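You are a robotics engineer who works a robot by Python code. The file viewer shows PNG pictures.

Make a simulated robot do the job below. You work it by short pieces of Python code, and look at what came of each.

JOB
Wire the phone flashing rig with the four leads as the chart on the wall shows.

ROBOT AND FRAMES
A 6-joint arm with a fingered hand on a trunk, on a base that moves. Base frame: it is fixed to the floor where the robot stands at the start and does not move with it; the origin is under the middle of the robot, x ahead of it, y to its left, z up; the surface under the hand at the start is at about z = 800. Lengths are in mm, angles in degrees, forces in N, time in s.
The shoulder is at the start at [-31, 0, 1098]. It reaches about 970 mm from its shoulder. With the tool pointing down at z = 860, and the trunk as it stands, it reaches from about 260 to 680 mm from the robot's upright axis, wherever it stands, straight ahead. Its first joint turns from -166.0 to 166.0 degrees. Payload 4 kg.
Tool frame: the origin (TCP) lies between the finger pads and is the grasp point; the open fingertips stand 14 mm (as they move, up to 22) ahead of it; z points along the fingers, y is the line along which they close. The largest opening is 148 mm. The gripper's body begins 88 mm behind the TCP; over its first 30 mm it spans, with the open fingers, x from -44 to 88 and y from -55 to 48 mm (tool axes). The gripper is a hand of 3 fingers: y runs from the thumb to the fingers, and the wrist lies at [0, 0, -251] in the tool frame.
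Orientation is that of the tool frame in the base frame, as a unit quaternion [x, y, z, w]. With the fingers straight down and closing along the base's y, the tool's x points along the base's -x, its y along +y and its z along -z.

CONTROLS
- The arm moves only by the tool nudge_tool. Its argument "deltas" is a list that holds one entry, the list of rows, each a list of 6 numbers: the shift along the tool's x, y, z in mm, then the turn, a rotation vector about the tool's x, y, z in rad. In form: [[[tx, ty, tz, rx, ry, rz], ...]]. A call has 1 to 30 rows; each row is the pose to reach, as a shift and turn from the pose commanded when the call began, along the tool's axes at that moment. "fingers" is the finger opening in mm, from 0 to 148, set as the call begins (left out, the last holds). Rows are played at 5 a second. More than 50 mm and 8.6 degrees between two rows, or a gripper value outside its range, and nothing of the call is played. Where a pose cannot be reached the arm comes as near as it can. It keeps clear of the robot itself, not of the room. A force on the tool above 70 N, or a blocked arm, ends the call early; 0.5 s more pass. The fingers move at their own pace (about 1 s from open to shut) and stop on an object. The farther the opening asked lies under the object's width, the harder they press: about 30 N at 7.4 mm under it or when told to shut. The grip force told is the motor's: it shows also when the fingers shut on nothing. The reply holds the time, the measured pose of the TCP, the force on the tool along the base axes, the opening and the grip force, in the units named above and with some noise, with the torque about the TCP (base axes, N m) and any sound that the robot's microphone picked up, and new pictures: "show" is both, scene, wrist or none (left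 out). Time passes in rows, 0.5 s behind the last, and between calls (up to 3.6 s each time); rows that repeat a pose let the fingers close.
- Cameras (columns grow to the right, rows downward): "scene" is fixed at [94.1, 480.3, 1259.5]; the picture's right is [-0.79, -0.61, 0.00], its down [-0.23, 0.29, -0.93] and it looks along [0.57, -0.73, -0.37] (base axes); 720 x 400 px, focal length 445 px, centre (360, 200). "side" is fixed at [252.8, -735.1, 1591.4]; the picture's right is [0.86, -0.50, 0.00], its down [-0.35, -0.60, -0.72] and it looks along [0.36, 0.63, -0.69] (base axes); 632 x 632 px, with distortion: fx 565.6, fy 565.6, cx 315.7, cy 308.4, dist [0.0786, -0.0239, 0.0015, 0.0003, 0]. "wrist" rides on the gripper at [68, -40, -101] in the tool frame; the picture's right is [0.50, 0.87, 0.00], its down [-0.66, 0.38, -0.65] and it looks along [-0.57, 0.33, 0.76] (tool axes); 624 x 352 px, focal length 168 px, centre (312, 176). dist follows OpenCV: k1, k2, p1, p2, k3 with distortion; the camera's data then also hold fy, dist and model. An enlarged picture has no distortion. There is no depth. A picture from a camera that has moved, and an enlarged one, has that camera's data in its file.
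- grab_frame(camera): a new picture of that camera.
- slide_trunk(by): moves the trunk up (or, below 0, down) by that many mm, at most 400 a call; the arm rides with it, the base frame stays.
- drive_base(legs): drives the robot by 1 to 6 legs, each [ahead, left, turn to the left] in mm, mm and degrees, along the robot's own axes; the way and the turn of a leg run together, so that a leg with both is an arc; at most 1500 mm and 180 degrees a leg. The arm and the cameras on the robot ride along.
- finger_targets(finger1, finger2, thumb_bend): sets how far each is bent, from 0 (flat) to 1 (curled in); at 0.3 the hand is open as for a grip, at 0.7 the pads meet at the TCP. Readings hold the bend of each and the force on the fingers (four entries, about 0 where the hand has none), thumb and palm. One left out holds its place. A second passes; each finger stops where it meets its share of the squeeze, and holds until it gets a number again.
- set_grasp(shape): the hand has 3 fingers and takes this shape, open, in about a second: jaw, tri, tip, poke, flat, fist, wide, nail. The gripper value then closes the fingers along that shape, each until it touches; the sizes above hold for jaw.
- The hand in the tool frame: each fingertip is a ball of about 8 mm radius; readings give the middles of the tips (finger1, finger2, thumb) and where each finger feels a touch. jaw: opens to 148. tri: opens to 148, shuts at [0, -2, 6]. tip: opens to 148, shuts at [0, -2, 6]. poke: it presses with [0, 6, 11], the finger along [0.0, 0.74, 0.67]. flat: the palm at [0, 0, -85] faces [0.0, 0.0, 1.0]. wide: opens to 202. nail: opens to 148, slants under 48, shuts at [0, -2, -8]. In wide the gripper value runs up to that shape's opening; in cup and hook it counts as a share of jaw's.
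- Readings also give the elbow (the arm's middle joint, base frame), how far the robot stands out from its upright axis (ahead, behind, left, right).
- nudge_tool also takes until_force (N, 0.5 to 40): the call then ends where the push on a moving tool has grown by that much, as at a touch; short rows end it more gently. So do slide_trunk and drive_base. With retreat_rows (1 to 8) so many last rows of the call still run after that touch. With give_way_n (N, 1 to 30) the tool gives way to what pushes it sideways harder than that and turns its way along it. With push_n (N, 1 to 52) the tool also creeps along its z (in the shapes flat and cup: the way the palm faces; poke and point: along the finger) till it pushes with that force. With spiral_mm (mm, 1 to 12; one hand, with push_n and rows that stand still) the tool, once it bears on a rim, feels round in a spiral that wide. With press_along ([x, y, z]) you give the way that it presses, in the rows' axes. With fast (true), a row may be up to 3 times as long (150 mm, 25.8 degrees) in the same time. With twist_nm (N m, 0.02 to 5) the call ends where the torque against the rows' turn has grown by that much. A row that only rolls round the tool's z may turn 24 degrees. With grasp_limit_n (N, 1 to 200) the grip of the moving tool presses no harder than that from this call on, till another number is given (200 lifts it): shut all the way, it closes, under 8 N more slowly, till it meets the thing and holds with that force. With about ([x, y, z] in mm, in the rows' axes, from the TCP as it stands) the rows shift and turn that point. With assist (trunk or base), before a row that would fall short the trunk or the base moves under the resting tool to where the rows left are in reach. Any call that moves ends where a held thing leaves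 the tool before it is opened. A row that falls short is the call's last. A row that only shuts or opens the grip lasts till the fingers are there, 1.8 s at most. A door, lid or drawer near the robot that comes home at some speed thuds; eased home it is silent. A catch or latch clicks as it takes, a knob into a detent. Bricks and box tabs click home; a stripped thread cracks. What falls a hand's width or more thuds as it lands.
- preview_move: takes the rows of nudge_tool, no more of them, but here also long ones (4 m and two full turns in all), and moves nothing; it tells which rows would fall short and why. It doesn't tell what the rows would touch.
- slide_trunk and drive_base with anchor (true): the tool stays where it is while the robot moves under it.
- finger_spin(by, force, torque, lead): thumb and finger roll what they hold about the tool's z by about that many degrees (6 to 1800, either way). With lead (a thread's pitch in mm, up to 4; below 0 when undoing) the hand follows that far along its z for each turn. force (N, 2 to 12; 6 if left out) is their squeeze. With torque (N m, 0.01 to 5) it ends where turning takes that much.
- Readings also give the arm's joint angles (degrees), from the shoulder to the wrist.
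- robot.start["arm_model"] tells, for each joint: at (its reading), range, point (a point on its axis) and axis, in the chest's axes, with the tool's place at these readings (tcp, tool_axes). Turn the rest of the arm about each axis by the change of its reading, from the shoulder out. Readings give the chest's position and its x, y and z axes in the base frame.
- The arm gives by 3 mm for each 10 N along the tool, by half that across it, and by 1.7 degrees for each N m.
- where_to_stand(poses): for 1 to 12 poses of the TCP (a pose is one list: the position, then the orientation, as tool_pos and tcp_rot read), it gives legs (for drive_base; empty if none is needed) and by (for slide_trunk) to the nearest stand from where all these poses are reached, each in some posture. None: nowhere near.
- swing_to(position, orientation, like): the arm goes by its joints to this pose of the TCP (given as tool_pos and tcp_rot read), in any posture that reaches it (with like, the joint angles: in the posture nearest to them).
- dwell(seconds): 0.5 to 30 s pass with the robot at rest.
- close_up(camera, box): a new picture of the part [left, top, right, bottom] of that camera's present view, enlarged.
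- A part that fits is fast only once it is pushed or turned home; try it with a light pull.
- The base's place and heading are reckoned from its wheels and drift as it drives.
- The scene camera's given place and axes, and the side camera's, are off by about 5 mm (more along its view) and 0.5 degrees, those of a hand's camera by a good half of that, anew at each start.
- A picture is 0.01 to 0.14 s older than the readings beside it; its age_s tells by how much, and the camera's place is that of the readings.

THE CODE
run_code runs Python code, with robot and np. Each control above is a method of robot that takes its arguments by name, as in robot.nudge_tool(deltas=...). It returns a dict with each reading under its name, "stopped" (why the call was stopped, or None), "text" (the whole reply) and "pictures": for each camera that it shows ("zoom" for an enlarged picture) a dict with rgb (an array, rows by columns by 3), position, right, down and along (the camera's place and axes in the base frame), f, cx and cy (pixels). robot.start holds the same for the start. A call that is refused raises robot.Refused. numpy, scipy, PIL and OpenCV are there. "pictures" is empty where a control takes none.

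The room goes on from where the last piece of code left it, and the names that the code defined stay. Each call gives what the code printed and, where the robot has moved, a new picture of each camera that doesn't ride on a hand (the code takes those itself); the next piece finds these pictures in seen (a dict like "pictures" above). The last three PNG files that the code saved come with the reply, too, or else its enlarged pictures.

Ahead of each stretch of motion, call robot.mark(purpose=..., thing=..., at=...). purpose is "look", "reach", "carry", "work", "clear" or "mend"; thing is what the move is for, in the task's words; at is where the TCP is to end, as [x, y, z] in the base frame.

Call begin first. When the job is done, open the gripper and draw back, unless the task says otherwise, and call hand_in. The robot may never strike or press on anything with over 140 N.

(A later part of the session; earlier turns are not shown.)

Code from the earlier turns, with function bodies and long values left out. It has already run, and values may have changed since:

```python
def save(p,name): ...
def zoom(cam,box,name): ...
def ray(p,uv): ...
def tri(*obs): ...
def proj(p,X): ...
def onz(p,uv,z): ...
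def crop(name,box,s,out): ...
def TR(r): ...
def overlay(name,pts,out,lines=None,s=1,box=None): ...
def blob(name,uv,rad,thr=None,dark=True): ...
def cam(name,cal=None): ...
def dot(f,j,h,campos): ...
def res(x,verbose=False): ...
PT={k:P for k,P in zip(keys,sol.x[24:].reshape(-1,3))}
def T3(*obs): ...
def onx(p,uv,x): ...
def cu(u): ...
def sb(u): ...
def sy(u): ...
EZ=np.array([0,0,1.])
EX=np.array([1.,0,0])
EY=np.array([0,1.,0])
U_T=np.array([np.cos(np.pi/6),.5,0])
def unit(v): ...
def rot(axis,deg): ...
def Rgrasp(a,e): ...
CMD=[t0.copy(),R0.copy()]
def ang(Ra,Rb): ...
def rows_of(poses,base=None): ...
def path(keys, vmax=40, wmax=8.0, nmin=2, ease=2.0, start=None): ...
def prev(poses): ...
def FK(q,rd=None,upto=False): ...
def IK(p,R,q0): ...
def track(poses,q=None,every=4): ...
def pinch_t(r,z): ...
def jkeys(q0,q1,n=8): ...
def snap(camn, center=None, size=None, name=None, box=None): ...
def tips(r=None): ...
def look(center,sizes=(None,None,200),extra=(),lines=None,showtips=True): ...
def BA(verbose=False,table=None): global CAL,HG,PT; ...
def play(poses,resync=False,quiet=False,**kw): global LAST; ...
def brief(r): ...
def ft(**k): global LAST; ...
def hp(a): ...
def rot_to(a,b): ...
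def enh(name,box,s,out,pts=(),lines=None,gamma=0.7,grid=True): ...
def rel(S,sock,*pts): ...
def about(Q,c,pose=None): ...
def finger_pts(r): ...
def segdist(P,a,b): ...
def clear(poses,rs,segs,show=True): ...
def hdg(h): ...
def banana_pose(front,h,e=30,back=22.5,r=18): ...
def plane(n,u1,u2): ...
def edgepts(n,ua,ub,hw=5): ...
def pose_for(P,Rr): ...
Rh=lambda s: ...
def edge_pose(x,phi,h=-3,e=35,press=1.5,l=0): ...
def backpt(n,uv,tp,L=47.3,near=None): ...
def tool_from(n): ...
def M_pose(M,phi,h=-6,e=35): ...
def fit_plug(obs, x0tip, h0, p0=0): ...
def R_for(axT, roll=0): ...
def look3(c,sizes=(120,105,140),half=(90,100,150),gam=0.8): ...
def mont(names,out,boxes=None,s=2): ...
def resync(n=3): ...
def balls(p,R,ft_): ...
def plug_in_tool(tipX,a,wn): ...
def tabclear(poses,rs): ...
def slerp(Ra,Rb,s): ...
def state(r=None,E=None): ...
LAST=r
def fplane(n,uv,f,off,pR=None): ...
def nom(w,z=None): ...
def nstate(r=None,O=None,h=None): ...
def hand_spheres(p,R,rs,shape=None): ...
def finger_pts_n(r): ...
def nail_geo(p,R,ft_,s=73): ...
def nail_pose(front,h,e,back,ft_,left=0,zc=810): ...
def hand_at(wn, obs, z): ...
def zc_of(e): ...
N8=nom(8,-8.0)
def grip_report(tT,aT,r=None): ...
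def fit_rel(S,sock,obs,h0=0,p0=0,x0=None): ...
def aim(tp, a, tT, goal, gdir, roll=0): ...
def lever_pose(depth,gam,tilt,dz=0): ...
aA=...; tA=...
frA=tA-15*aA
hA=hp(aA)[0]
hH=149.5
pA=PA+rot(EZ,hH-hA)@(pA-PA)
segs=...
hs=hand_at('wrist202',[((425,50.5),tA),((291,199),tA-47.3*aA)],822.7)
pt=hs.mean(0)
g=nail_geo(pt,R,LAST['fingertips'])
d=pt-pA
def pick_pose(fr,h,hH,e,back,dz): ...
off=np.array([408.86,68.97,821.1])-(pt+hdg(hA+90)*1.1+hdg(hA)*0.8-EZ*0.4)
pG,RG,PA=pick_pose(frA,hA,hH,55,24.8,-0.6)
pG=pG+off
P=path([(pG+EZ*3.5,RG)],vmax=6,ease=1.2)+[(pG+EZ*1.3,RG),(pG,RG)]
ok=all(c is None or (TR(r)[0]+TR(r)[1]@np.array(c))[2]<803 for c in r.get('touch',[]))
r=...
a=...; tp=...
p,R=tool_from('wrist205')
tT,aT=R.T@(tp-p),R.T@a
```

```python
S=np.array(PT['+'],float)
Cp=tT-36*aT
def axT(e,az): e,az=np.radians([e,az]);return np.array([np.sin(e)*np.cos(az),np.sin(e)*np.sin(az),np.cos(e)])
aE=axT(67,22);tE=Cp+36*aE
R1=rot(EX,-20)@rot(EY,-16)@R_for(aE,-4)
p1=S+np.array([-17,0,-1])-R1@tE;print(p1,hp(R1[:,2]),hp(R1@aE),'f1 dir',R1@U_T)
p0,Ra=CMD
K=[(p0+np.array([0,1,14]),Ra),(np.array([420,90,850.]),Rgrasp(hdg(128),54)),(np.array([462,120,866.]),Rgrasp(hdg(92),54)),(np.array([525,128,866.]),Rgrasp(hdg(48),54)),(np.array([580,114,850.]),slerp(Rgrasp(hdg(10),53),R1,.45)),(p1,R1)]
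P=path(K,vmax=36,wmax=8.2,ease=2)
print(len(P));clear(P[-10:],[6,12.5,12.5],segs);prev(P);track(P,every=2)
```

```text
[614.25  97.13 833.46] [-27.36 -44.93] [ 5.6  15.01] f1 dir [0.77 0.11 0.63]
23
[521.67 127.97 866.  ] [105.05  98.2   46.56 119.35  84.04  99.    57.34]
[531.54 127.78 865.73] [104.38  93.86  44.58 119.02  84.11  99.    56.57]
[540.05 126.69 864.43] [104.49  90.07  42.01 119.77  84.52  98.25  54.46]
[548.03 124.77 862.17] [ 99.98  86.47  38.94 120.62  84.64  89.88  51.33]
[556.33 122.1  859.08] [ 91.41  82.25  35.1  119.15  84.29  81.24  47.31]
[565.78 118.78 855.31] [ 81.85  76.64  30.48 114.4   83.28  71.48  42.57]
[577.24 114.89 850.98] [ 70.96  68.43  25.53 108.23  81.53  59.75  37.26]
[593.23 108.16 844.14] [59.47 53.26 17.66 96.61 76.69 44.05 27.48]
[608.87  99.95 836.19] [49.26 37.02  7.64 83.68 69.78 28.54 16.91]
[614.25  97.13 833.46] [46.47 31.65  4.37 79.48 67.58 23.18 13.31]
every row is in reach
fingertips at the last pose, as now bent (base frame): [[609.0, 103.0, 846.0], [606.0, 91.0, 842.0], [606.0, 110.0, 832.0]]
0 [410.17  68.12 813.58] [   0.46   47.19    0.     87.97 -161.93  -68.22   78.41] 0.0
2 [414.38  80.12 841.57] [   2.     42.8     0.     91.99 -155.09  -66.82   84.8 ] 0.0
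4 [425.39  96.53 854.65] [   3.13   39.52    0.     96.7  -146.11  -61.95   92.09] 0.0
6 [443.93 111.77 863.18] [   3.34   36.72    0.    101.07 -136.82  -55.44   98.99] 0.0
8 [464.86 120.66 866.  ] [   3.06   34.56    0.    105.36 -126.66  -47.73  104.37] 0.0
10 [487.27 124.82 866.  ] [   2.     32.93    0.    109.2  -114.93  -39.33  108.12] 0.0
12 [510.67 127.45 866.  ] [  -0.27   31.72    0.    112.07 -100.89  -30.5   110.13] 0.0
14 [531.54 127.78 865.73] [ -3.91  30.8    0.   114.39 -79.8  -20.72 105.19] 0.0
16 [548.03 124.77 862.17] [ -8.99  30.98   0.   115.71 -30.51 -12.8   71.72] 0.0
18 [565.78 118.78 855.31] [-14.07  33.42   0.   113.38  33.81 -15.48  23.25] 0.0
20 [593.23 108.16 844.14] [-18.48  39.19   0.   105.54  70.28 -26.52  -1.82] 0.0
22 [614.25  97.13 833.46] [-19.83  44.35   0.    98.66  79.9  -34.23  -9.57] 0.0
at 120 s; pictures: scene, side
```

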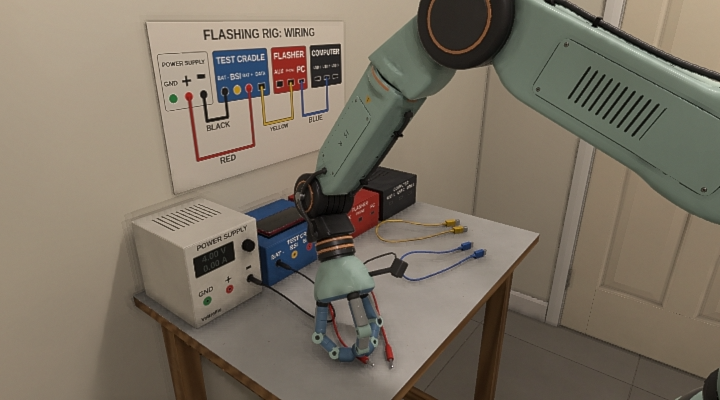

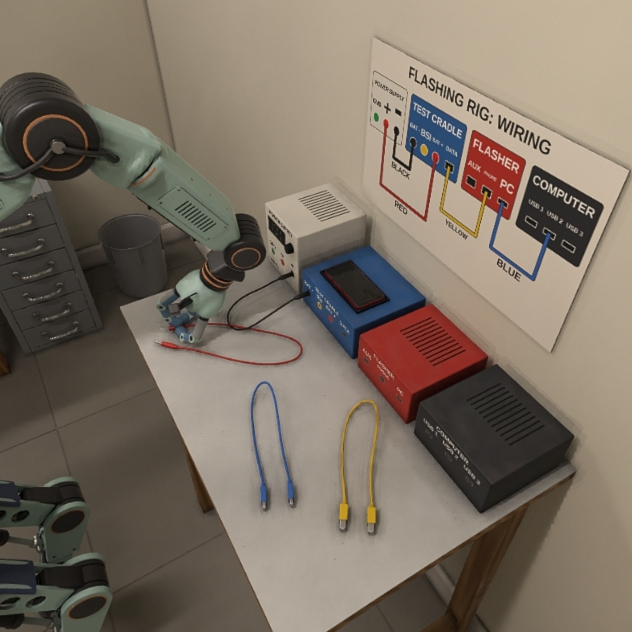

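```python
K=[(p0+np.array([0,1,14]),Ra),(np.array([420,90,850.]),Rgrasp(hdg(128),53)),(np.array([462,120,866.]),Rgrasp(hdg(92),50)),(np.array([525,128,866.]),Rgrasp(hdg(48),45)),(np.array([580,114,850.]),slerp(Rgrasp(hdg(8),40),R1,.4)),(p1,R1)]
P=path(K,vmax=36,wmax=8.2,ease=2);track(P,every=3)
robot.mark(purpose='carry',thing='red lead, first plug, to the supply plus socket',at=list(map(float,p1)))
r=play(P,grasp_limit_n=9)
ns=look3(S-EX*15,sizes=(120,105,200),half=(130,120,200))
```

```text
0 [410.17  68.13 813.74] [   0.46   47.17    0.     87.98 -161.93  -68.23   78.41] 0.0
3 [419.54  89.32 849.47] [   2.93   41.6     0.     93.73 -150.01  -65.68   88.38] 0.0
6 [444.88 112.37 863.45] [   4.42   37.79    0.    100.55 -134.29  -57.5    96.82] 0.0
9 [477.21 123.16 866.  ] [   4.69   35.14    0.    108.02 -114.25  -46.94   99.36] 0.0
12 [512.55 127.57 866.  ] [  2.26  33.42   0.   114.91 -85.02 -37.    93.38] 0.0
15 [541.81 126.34 864.01] [ -4.79  32.21   0.   119.86 -39.77 -28.2   73.12] 0.0
18 [568.23 117.97 854.4 ] [-14.04  35.     0.   117.51  18.98 -28.02  40.26] 0.0
21 [609.43  99.67 835.92] [-19.6   43.16   0.   100.97  75.42 -32.96  -5.19] 0.0
22 [614.25  97.13 833.46] [-19.83  44.35   0.    98.66  79.9  -34.23  -9.57] 0.0
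t 125.3 stopped None pos [614.4  98.  831.6] err [ 0.15  0.87 -1.86] angerr 0.53 F [0.1, 0.3, 0.2] T [0.0, 0.0, 0.04] w 7.4 ff 5.3 [0.4, 4.5, 0.0, 0.0, 4.4, 0.0] bend [0.75, 0.73, 0.61] tips [[7.7, 4.2, -9.8], [-10.0, 5.9, -7.8], [0.2, -11.6, -8.2]] q [-19.9, 44.4, 0.0, 98.4, 80.7, -34.1, -10.5]
  extra {'touch': [[2.9, 1.0, -3.4], [-7.4, 1.4, -3.9], [-4.5, -7.1, -4.9]]}
['scene206', 'side207', 'wrist208'] [615.68  95.57 832.43]
at 125 s; pictures: scene, side, a.png, b.png, c.png
```

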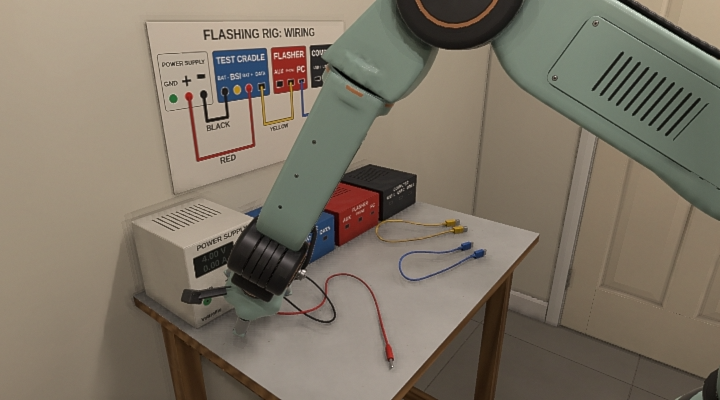

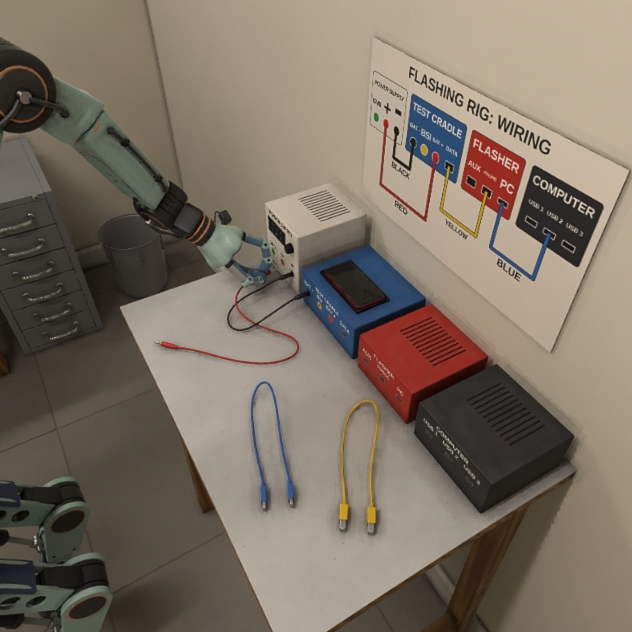

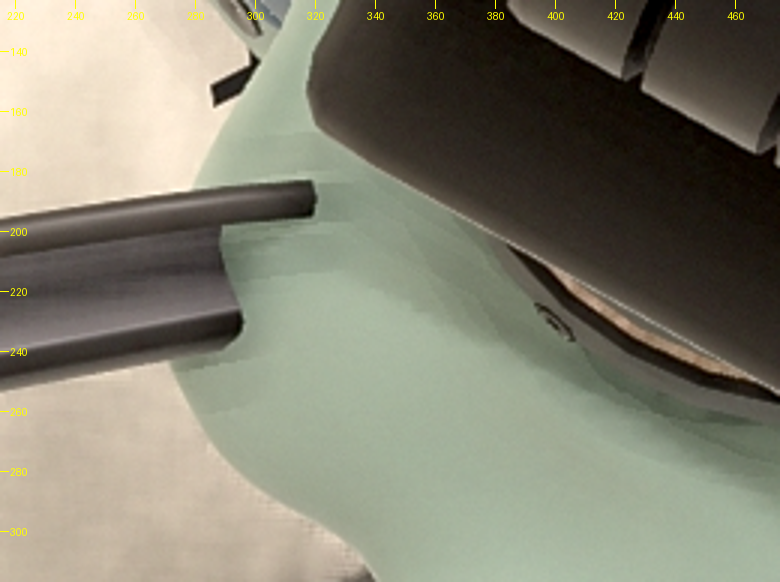

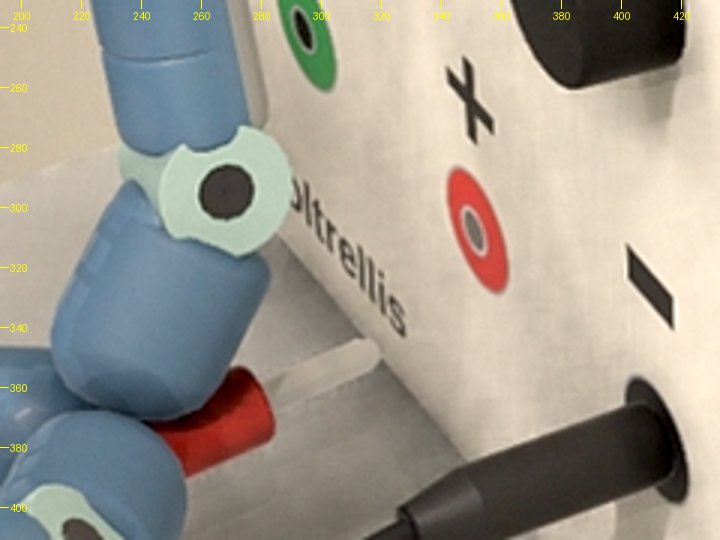

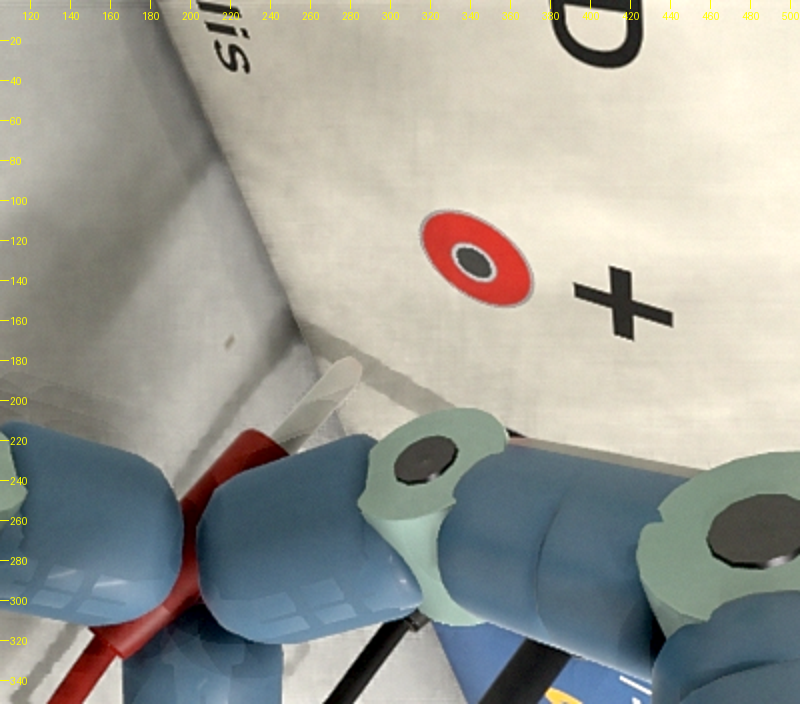

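```python
def meas(S,sock,obs,wn,h0=0,p0=0):
    tp,a=fit_rel(S,sock,obs,h0,p0)
    p,R=tool_from(wn);Y=onx(cam(wn),dict(sock)[wn],S[0]);print('wrist-seen socket',Y-S);p=p-(Y-S);print('tool',p,'CMD',CMD[0])
    tT,aT=R.T@(tp-p),R.T@a;print('tip in tool',tT,'axis',aT,'off z %.1f'%np.degrees(np.arccos(aT[2])),'toward %.1f'%np.degrees(np.arctan2(aT[1],aT[0])))
    grip_report(tT,aT);return tp,a,tT,aT
tp,a,tT,aT=meas(S,[('side207',(351.5,307.5)),('wrist208',(342,131))],[('side207',(320.5,347),0),('side207',(279,364),15),('wrist208',(283,179),0),('wrist208',(242,222),15),('wrist208',(114,321),47.3)],'wrist208')
```

```text
tip [643.17  97.65 835.39] heading/pitch [-6.24 10.66] res [ -7.13  -0.91  -4.86  -0.69  -3.77   6.98  -8.4    1.67  16.66 -12.31]
rel [-17.42  -3.92  -7.38]
wrist-seen socket [0.   1.2  0.38]
tool [615.68  94.37 832.05] CMD [614.25  97.13 833.46]
tip in tool [23.21  7.11 13.73] axis [0.72 0.46 0.51] off z 59.1 toward 32.5
0 ball [-22.8  -5.8  14.7] joint [-9.9 -5.  29. ] c1 [-25.9 -11.1   3. ] c2 [-26.2  -1.2   2.8] touch [-26.3  -5.8   4.2]
1 ball [-37.1 -19.2   3.8] joint [-47.3 -35.5   4.3] c1 [-33.1  -9.   -3.6] c2 [-25.4 -13.6   0.9] touch [-33.8 -11.6   0.3]
2 ball [-38.2   5.7   3.6] joint [-49.5  21.2   3.4] c1 [-26.1   0.8   1. ] c2 [-33.4  -4.5  -3.3] touch [-36.2  -2.9   0. ]
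at 125 s; pictures: none, as the robot has not moved
```

```python
tp,a,tT,aT=meas(S,[('side207',(351.5,307.5)),('wrist208',(342,131))],[('side207',(320.5,347),0),('side207',(279,364),15),('wrist208',(283.5,179),0),('wrist208',(241,224),15),('wrist208',(158.5,321),47.3)],'wrist208')
```

```text
tip [645.4   97.22 834.46] heading/pitch [0.42 4.41] res [-0.74 -0.25  2.81 -0.62 -1.53  0.04  2.15 -0.58 -1.9   1.39]
rel [-15.18  -4.34  -8.3 ]
wrist-seen socket [0.   1.2  0.38]
tool [615.68  94.37 832.05] CMD [614.25  97.13 833.46]
tip in tool [24.25  7.5  15.92] axis [0.76 0.32 0.57] off z 55.6 toward 22.5
0 ball [-26.5  -3.6  14. ] joint [-14.6  -6.   29. ] c1 [-29.5  -7.4   1.7] c2 [-28.4   2.5   2.4] touch [-29.2  -2.2   3.4]
1 ball [-41.8 -13.8   1.1] joint [-54.2 -28.3  -0.6] c1 [-35.8  -3.7  -5.1] c2 [-29.3  -9.7  -0.6] touch [-37.2  -6.5  -1.5]
2 ball [-39.3  10.9   3.3] joint [-48.3  27.9   3.9] c1 [-27.9   4.6   0.8] c2 [-35.5   0.8  -4.4] touch [-38.3   2.5  -1. ]
at 125 s; pictures: none, as the robot has not moved
```

```python
gd=hdg(2.5)*np.cos(np.radians(8))+EZ*np.sin(np.radians(8))
p1,R1=aim(tp,a,tT,S+np.array([-5,0,0]),gd)
P=path([(p1,R1)],vmax=5.5,wmax=5,ease=1.3);print(hp(R1[:,2]));clear(P[-1:],[8.5,12,12],segs)
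r=play(P)
ns=look3(S-EX*10,sizes=(120,105,170),half=(100,100,170))
```

```text
[-23.75 -41.73]
[624.78 100.41 839.91] [45.13 24.5   8.15 77.08 69.37 13.04 18.93]
t 126.6 stopped None pos [625.2 100.  840.8] err [ 0.42 -0.41  0.89] angerr 0.23 F [-0.2, 0.4, 0.6] T [0.01, 0.0, 0.01] w 7.1 ff 2.4 [0.5, 3.6, 0.1, 0.0, 3.6, 0.0] bend [0.75, 0.73, 0.61] tips [[7.7, 4.2, -9.8], [-10.0, 5.9, -7.8], [0.2, -11.6, -8.2]] q [-19.6, 44.4, 0.0, 99.3, 72.0, -34.9, -3.2]
  extra {'touch': [[3.2, 0.2, -3.5], [-8.1, 1.6, -3.7], [-3.8, -6.3, -5.4]]}
['scene209', 'side210', 'wrist211'] [626.85  98.31 839.68]
at 127 s; pictures: scene, side, a.png, b.png, c.png
```

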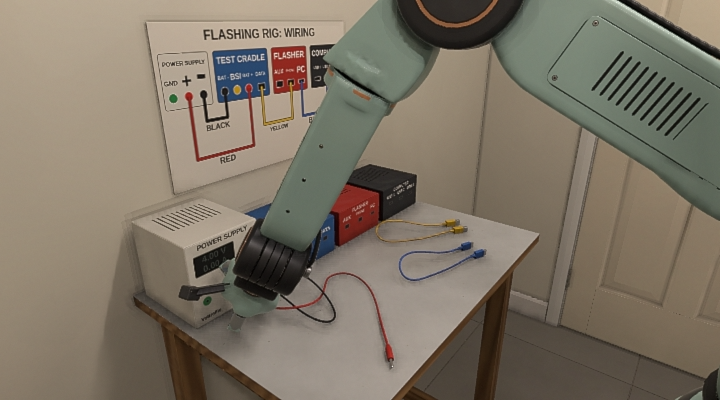

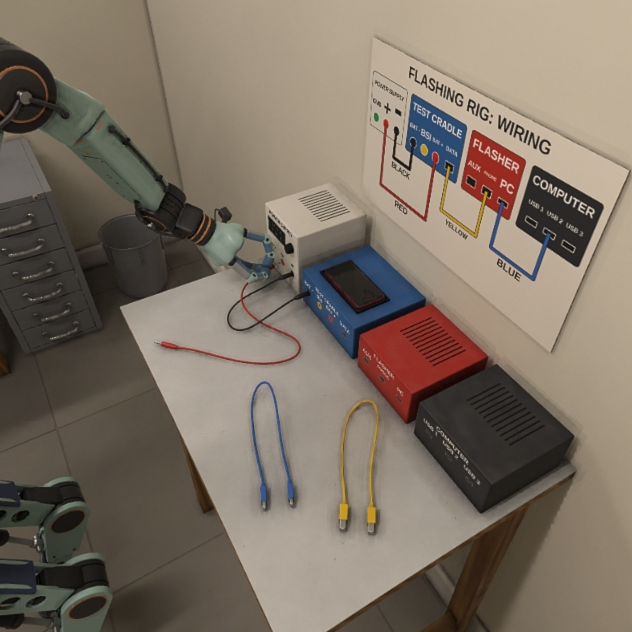

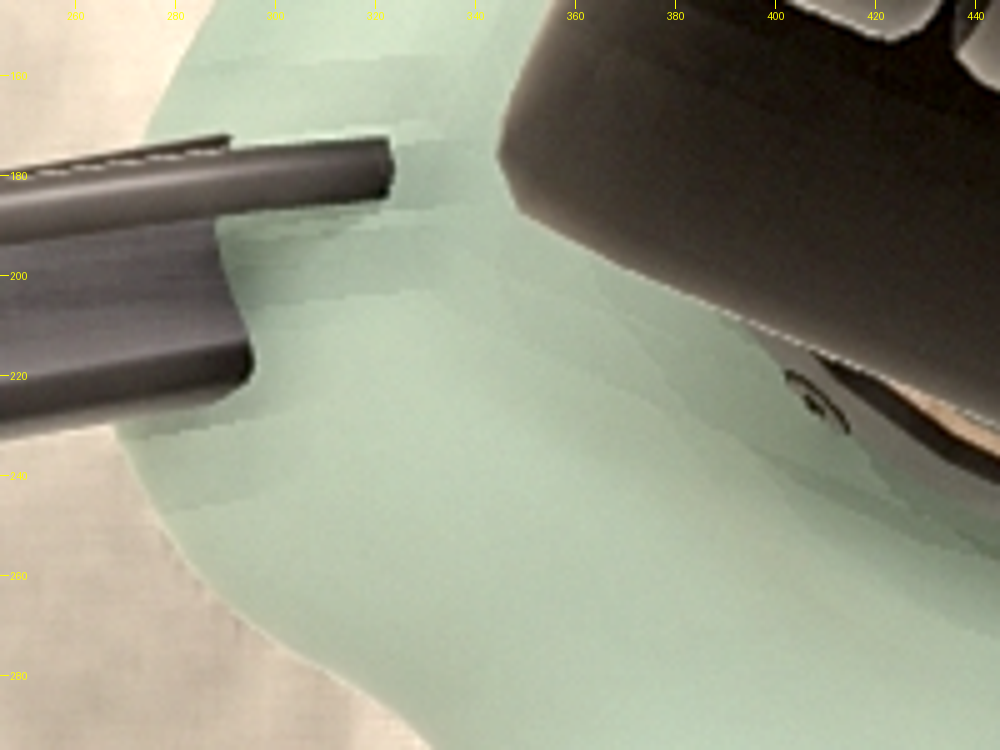

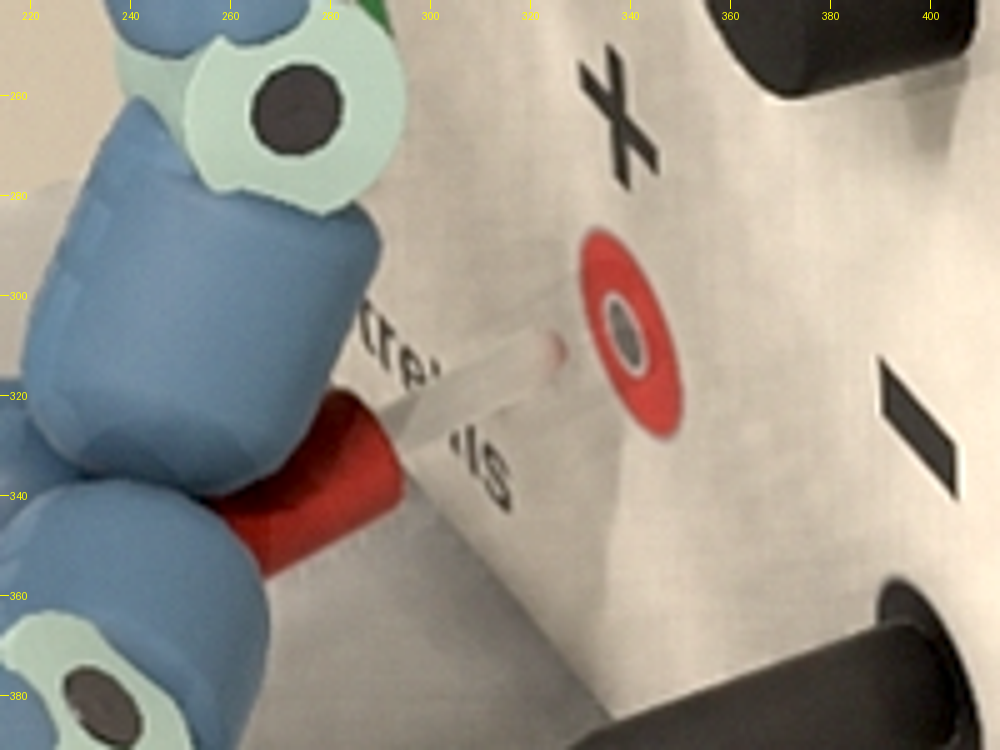

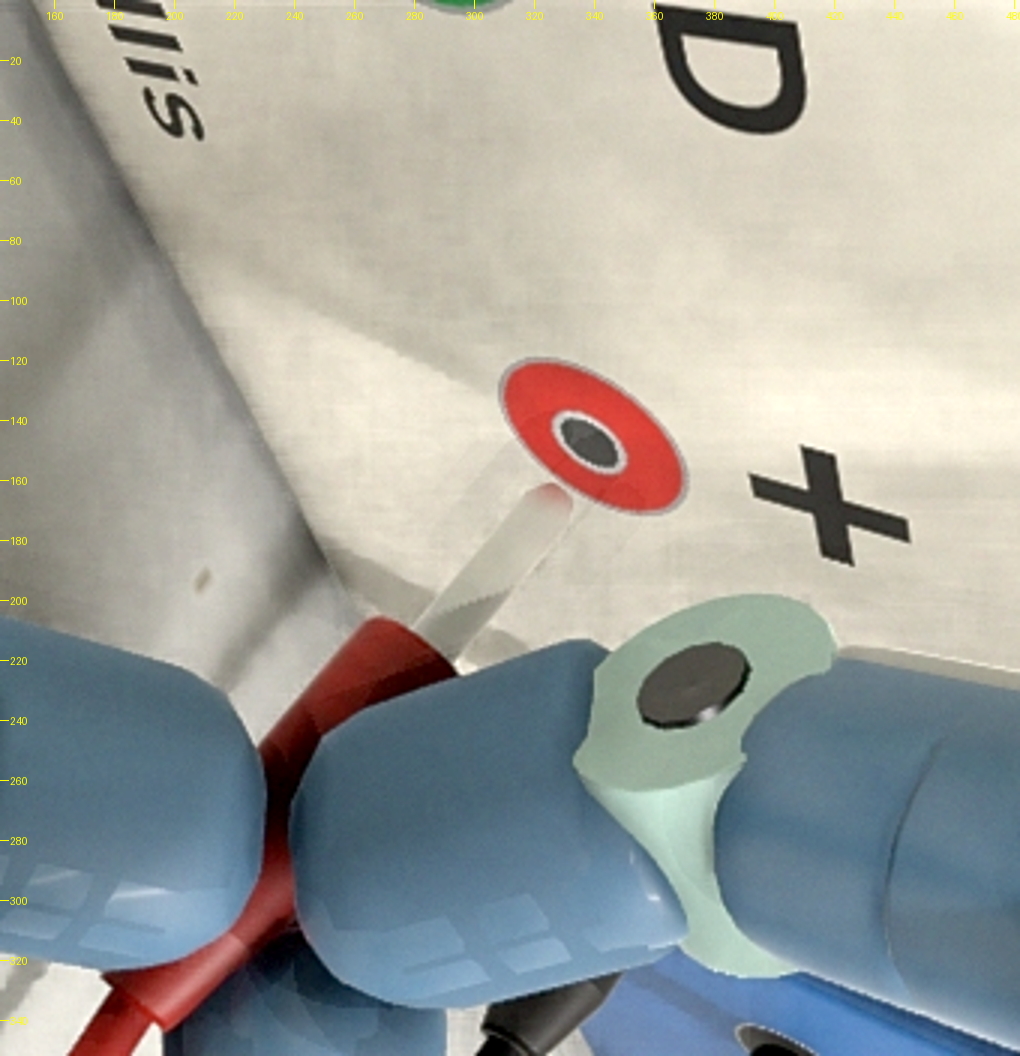

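```python
tp,a,tT,aT=meas(S,[('side210',(339,308)),('wrist211',(338,147.3))],[('side210',(327,310),0),('side210',(286.5,330),15),('wrist211',(329,162),0),('wrist211',(281,220),15),('wrist211',(186.5,333),47.3)],'wrist211')
def make_lever(S,tp,a,tT,aT,L):
    Cp=tT-L*aT;Ra=CMD[1].copy();dC=CMD[0]+Ra@Cp-(tp-L*a)
    zt=Ra[:,2];ax=unit(np.cross(zt,EX))     # turning about ax lays the hand flatter
    def lp(depth,k,tilt,dz=0,dy=0):
        d=unit(EX*(1-k)+a*k);C=S+np.array([depth,dy,dz])-L*d+dC
        Rr=rot(ax,tilt)@Ra;return C-Rr@Cp,Rr
    return lp
lp=make_lever(S,tp,a,tT,aT,37)
P=[lp(-2.8,1,0),lp(-0.3,1,0),lp(2,1,0),lp(3.4,.7,1.5),lp(4.8,.4,4),lp(6.3,.15,6.5),lp(8,.03,9)]
print(np.degrees(np.arccos(P[-1][1][0,2])));clear(P+[lp(15,0,20),lp(21,0,23)],[8.5,12,12],segs)
```

```text
tip [655.83 102.39 843.64] heading/pitch [6.13 8.98] res [-1.27 -0.9   4.06  0.34 -0.59  0.61  1.96 -2.82 -2.61  3.12]
rel [-4.76  0.82  0.87]
wrist-seen socket [0.   1.9  0.52]
tool [626.85  96.41 839.16] CMD [624.78 100.41 839.91]
tip in tool [25.29  5.95 14.86] axis [0.8  0.28 0.53] off z 58.0 toward 19.0
0 ball [-25.9  -4.6  13.9] joint [-13.6  -8.1  28.2] c1 [-29.6  -7.8   1.5] c2 [-28.    2.    2.6] touch [-29.   -1.8   3.5]
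1 ball [-42.2 -13.5   1.3] joint [-55.4 -27.4  -0.3] c1 [-36.   -3.5  -4.8] c2 [-29.6 -10.   -0.8] touch [-37.8  -6.8  -1.8]
2 ball [-38.4  10.9   4.2] joint [-46.4  28.3   5.8] c1 [-27.4   4.1   1. ] c2 [-35.4   0.9  -4. ] touch [-37.4   2.1   0.5]
37.91890700988625
[626.73  99.59 839.04] [44.23 22.38  6.85 75.53 68.09 11.08 18.05]
[629.23  99.59 839.04] [43.69 20.29  6.65 74.62 67.87  8.58 18.05]
[631.53  99.59 839.04] [43.27 18.4   6.47 73.83 67.67  6.28 18.05]
[632.59 100.83 840.93] [43.78 18.2   7.82 74.44 68.43  6.03 19.5 ]
[633.73 102.13 842.96] [44.55 17.71  8.95 74.9  68.59  6.25 20.79]
[635.1  103.25 844.7 ] [45.12 16.95  9.76 75.13 68.44  6.26 21.79]
[636.73 103.85 845.68] [45.38 15.57  9.76 74.76 67.49  6.03 22.03]
[643.31 104.52 847.09] [45.91  8.35  4.66 68.98 60.9   5.71 16.83]
[649.15 104.66 847.41] [45.3   4.5   2.01 64.84 59.03  1.59 14.91]
at 127 s; pictures: none, as the robot has not moved
```

```python
robot.mark(purpose='work',thing='red lead: push the plug into the supply plus socket',at=[647,103,847])
P=[lp(-2.8,1,0,.3,.2),lp(-0.3,1,0,0.1),lp(2,1,0,0.1),lp(3.4,.7,1.5),lp(4.8,.4,4,0,-.2),lp(6.3,.15,6.5,0,-.4),lp(8,.03,9,0,-.6)]
r=play(P,until_force=6,grasp_limit_n=12)
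ns=look3(S-EX*10,sizes=(120,105,170),half=(100,100,170))
```

```text
t 128.5 stopped None pos [635.2 105.1 846.8] err [-1.53  1.85  1.12] angerr 0.67 F [-3.6, 0.0, -0.5] T [0.0, -0.02, -0.01] w 7.6 ff 6.3 [0.0, 5.1, 0.0, 0.0, 4.5, 0.0] bend [0.75, 0.73, 0.61] tips [[7.0, 3.7, -9.9], [-10.0, 5.9, -7.8], [0.2, -11.6, -8.2]] q [-19.3, 45.5, 0.0, 102.1, 54.4, -40.3, 12.7]
  extra {'touch': [None, [-8.3, 0.4, -4.2], [-3.5, -7.2, -3.9]]}
['scene212', 'side213', 'wrist214'] [637.42 102.82 846.69]
at 129 s; pictures: scene, side, a.png, b.png, c.png
```

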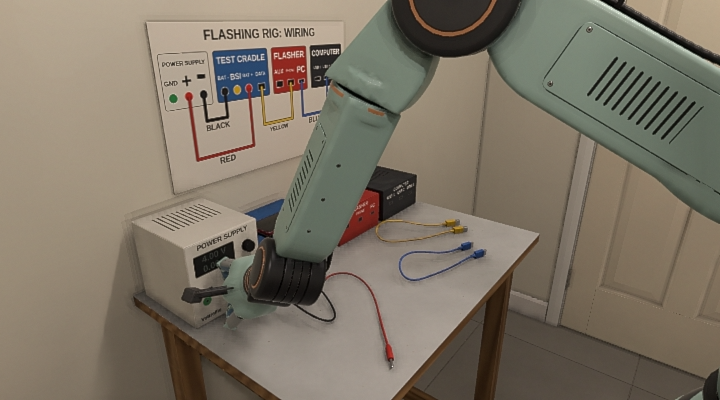

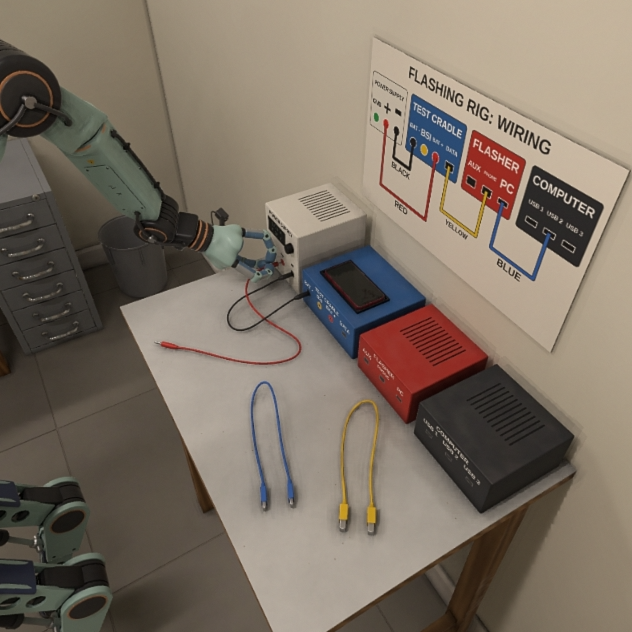

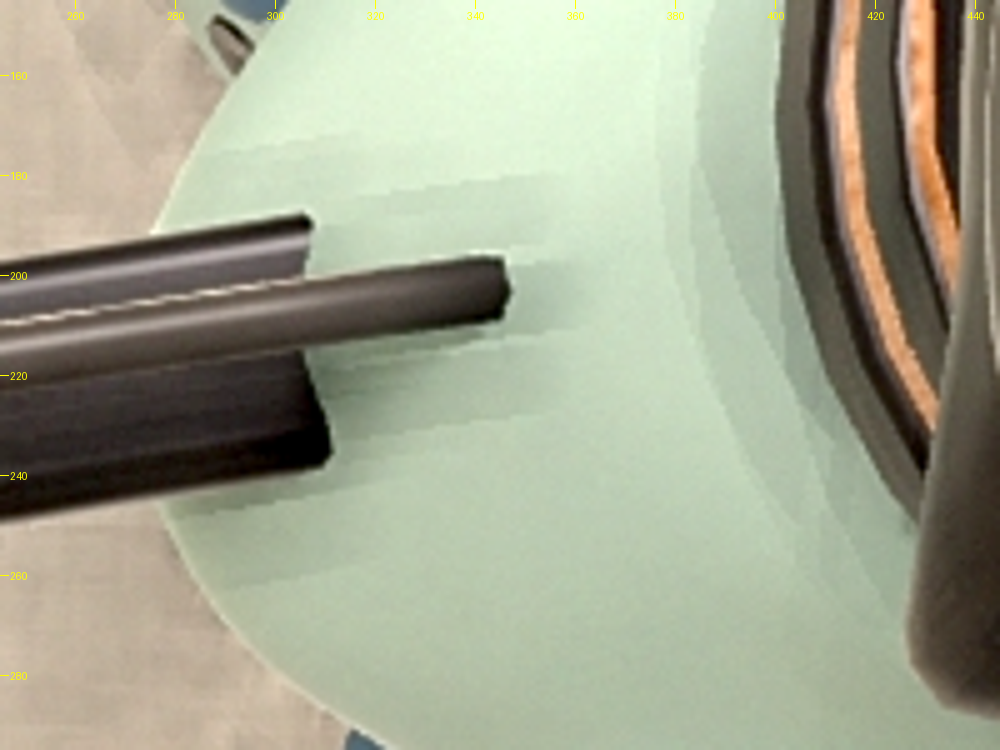

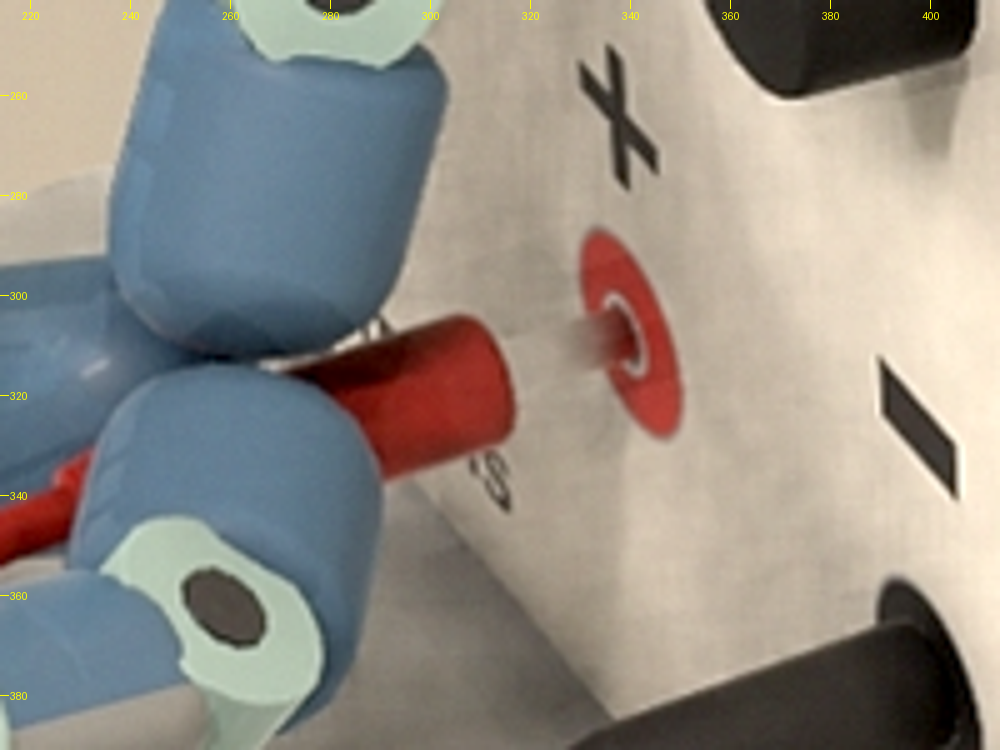

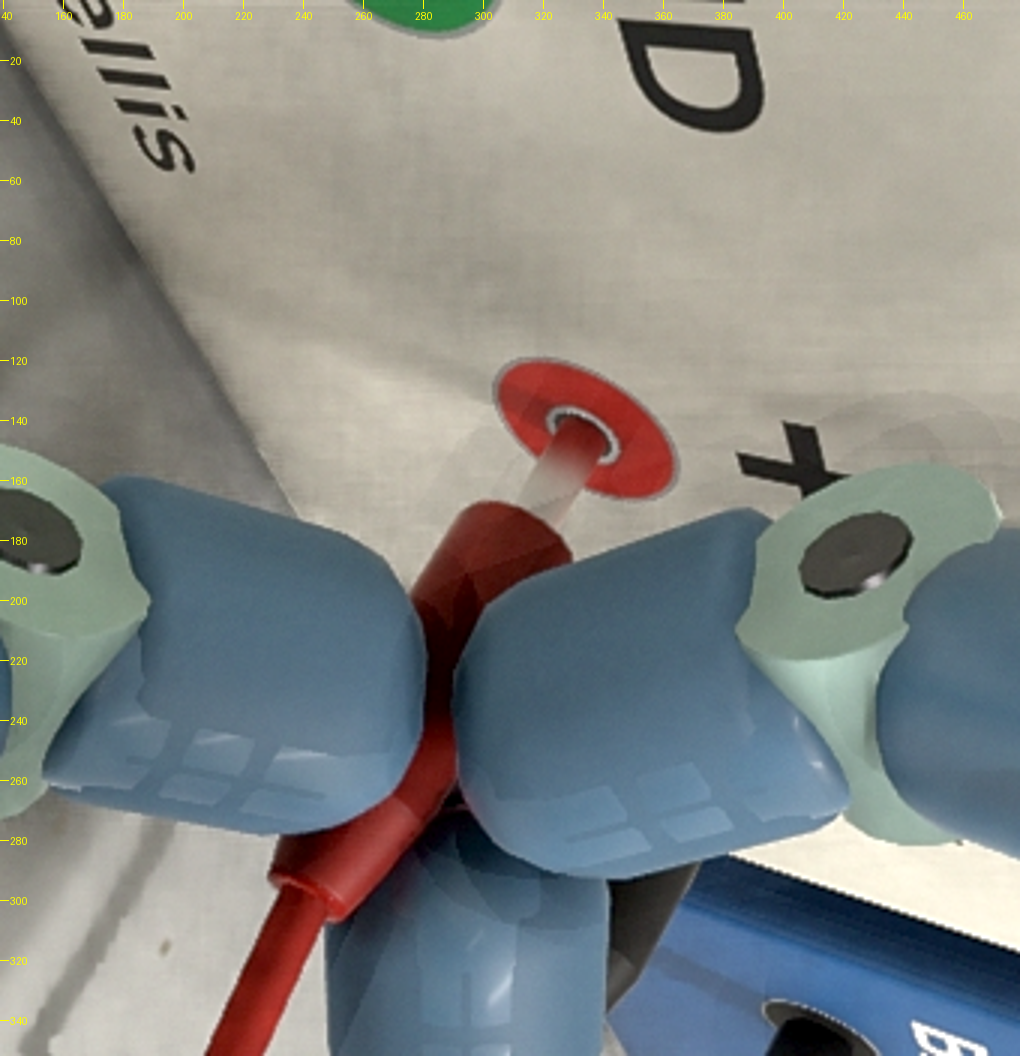

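```python
P=[lp(d,0.03,t,z,-.8) for d,t,z in ((8.3,11,-.3),(9.6,14,-.5),(11.3,17,-.7),(13.1,19,-.9),(15,20.5,-1),(16.8,21.5,-1.1),(18.6,22,-1.2),(20.3,22,-1.3),(21.8,22,-1.3),(23.2,22,-1.3))]
clear(P[-1:],[5,12,12],segs)
r=play(P,fingers=2.4,grasp_limit_n=16,until_force=11)
ns=look3(S-EX*10,sizes=(120,105,170),half=(100,100,170))
```

```text
[651.4  103.7  845.83] [45.13  2.8   0.59 63.27 58.2   0.36 14.07]
t 130.8 stopped stopped in row 9: the force on the tool changed by as much as was asked; the commanded pose now lies on the row's line, as far along as the tool got pos [644.1 104.2 844.6] err [ 0.    0.5  -1.23] angerr 0.44 F [-1.9, -1.2, -0.6] T [0.0, 0.0, -0.05] w 5.9 ff 15.7 [8.5, 16.0, 0.0, 0.0, 15.0, 0.0] bend [0.78, 0.73, 0.62] tips [[3.5, 2.7, -13.8], [-10.7, 7.6, -8.9], [0.2, -11.5, -7.5]] q [-17.6, 49.7, 0.0, 105.6, 34.1, -54.4, 29.9]
  extra {'touch': [[-2.5, -1.0, -7.2], [-8.2, 1.2, -2.8], [-3.1, -6.8, -3.5]]}
['scene215', 'side216', 'wrist217'] [643.97 102.09 845.36]
at 131 s; pictures: scene, side, a.png, b.png, c.png
```

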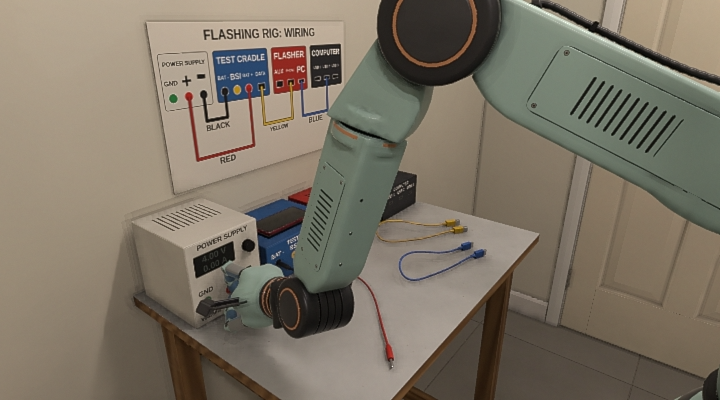

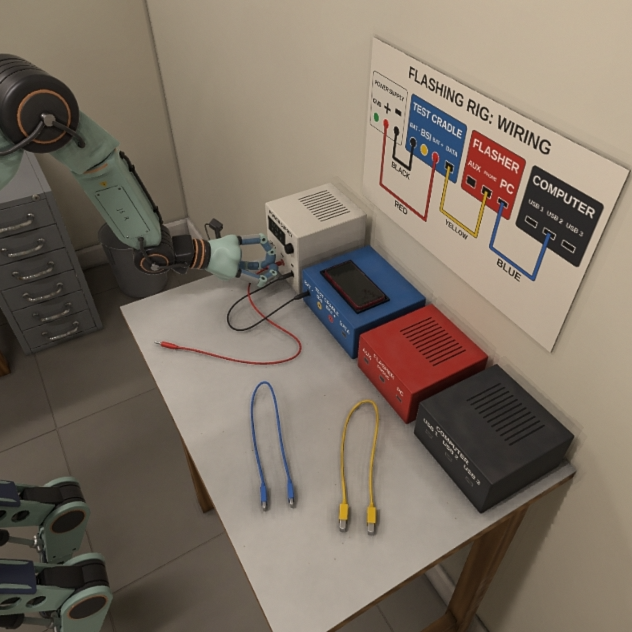

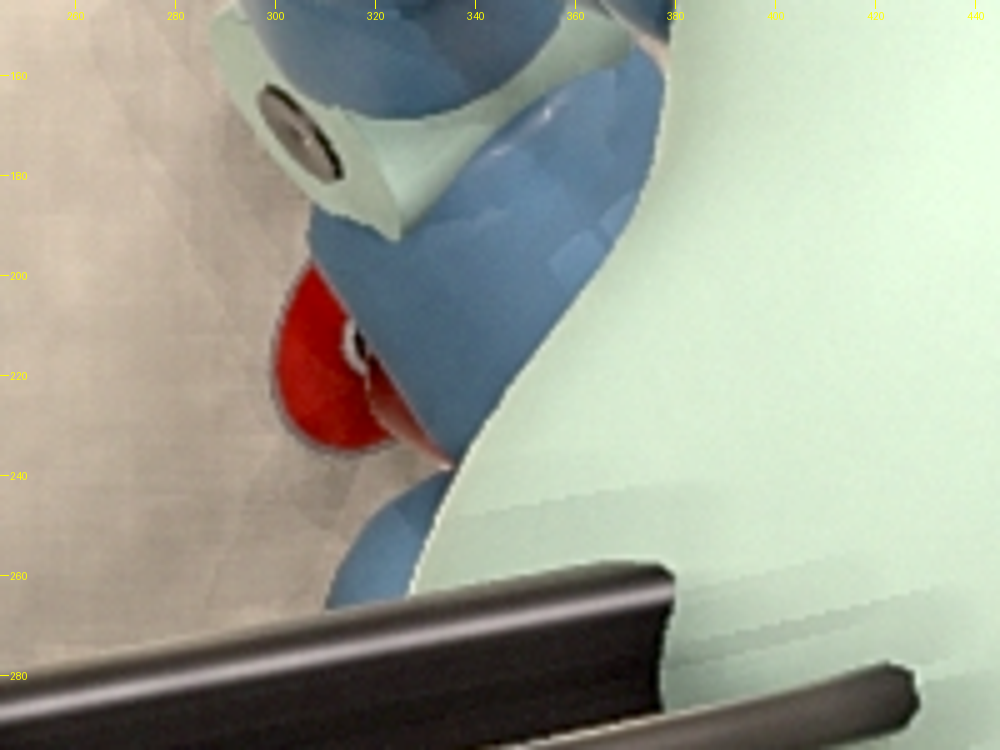

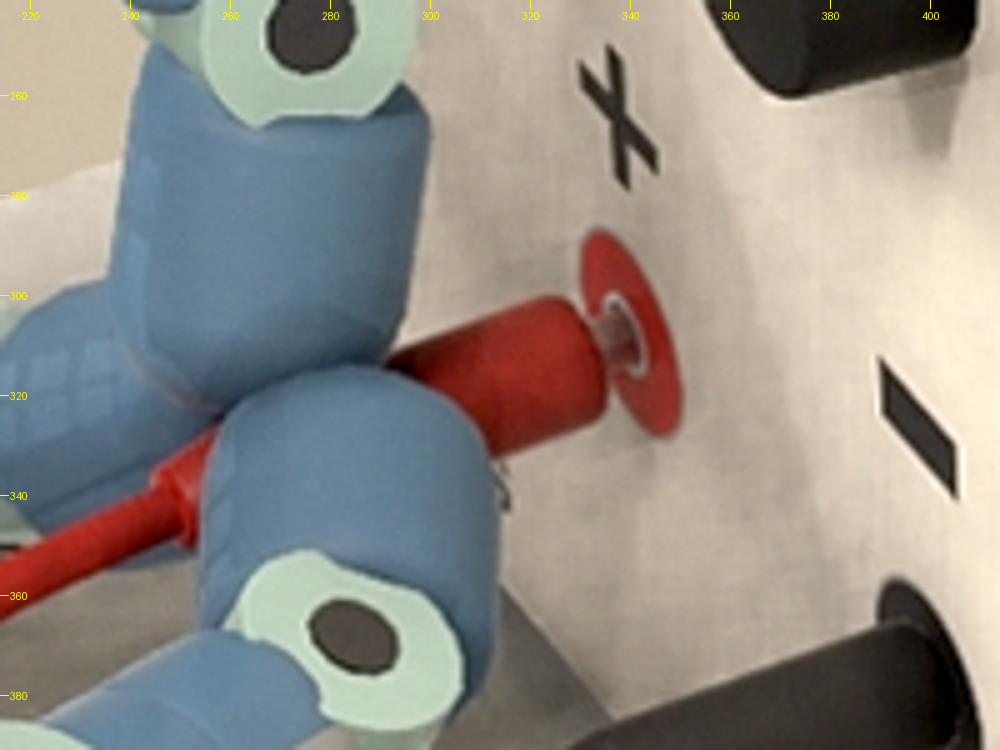

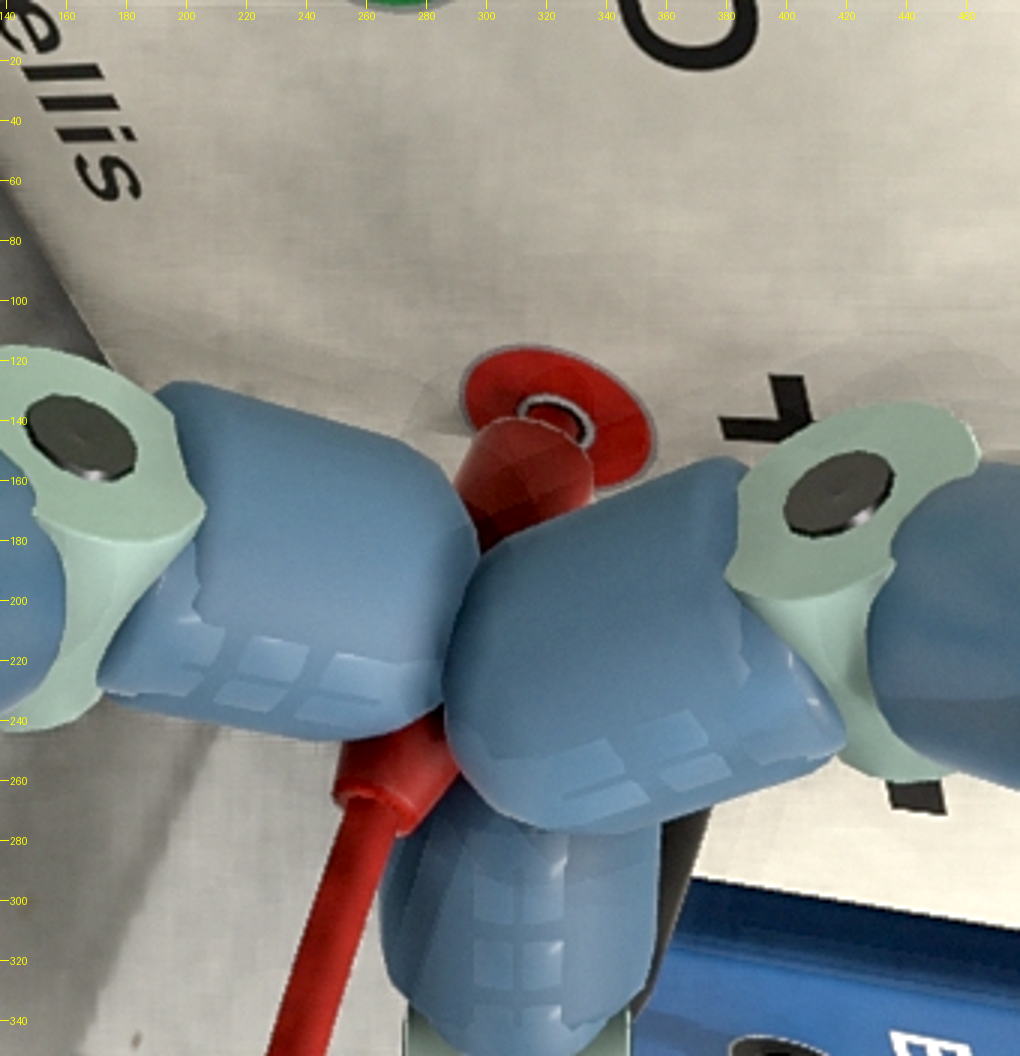

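```python
print(S)
ns=look3(S-EX*20)
```

```text
[660.59 101.57 842.77]
['scene218', 'side219', 'wrist220'] [643.97 102.09 845.36]
at 131 s; pictures: a.png, b.png, c.png
```

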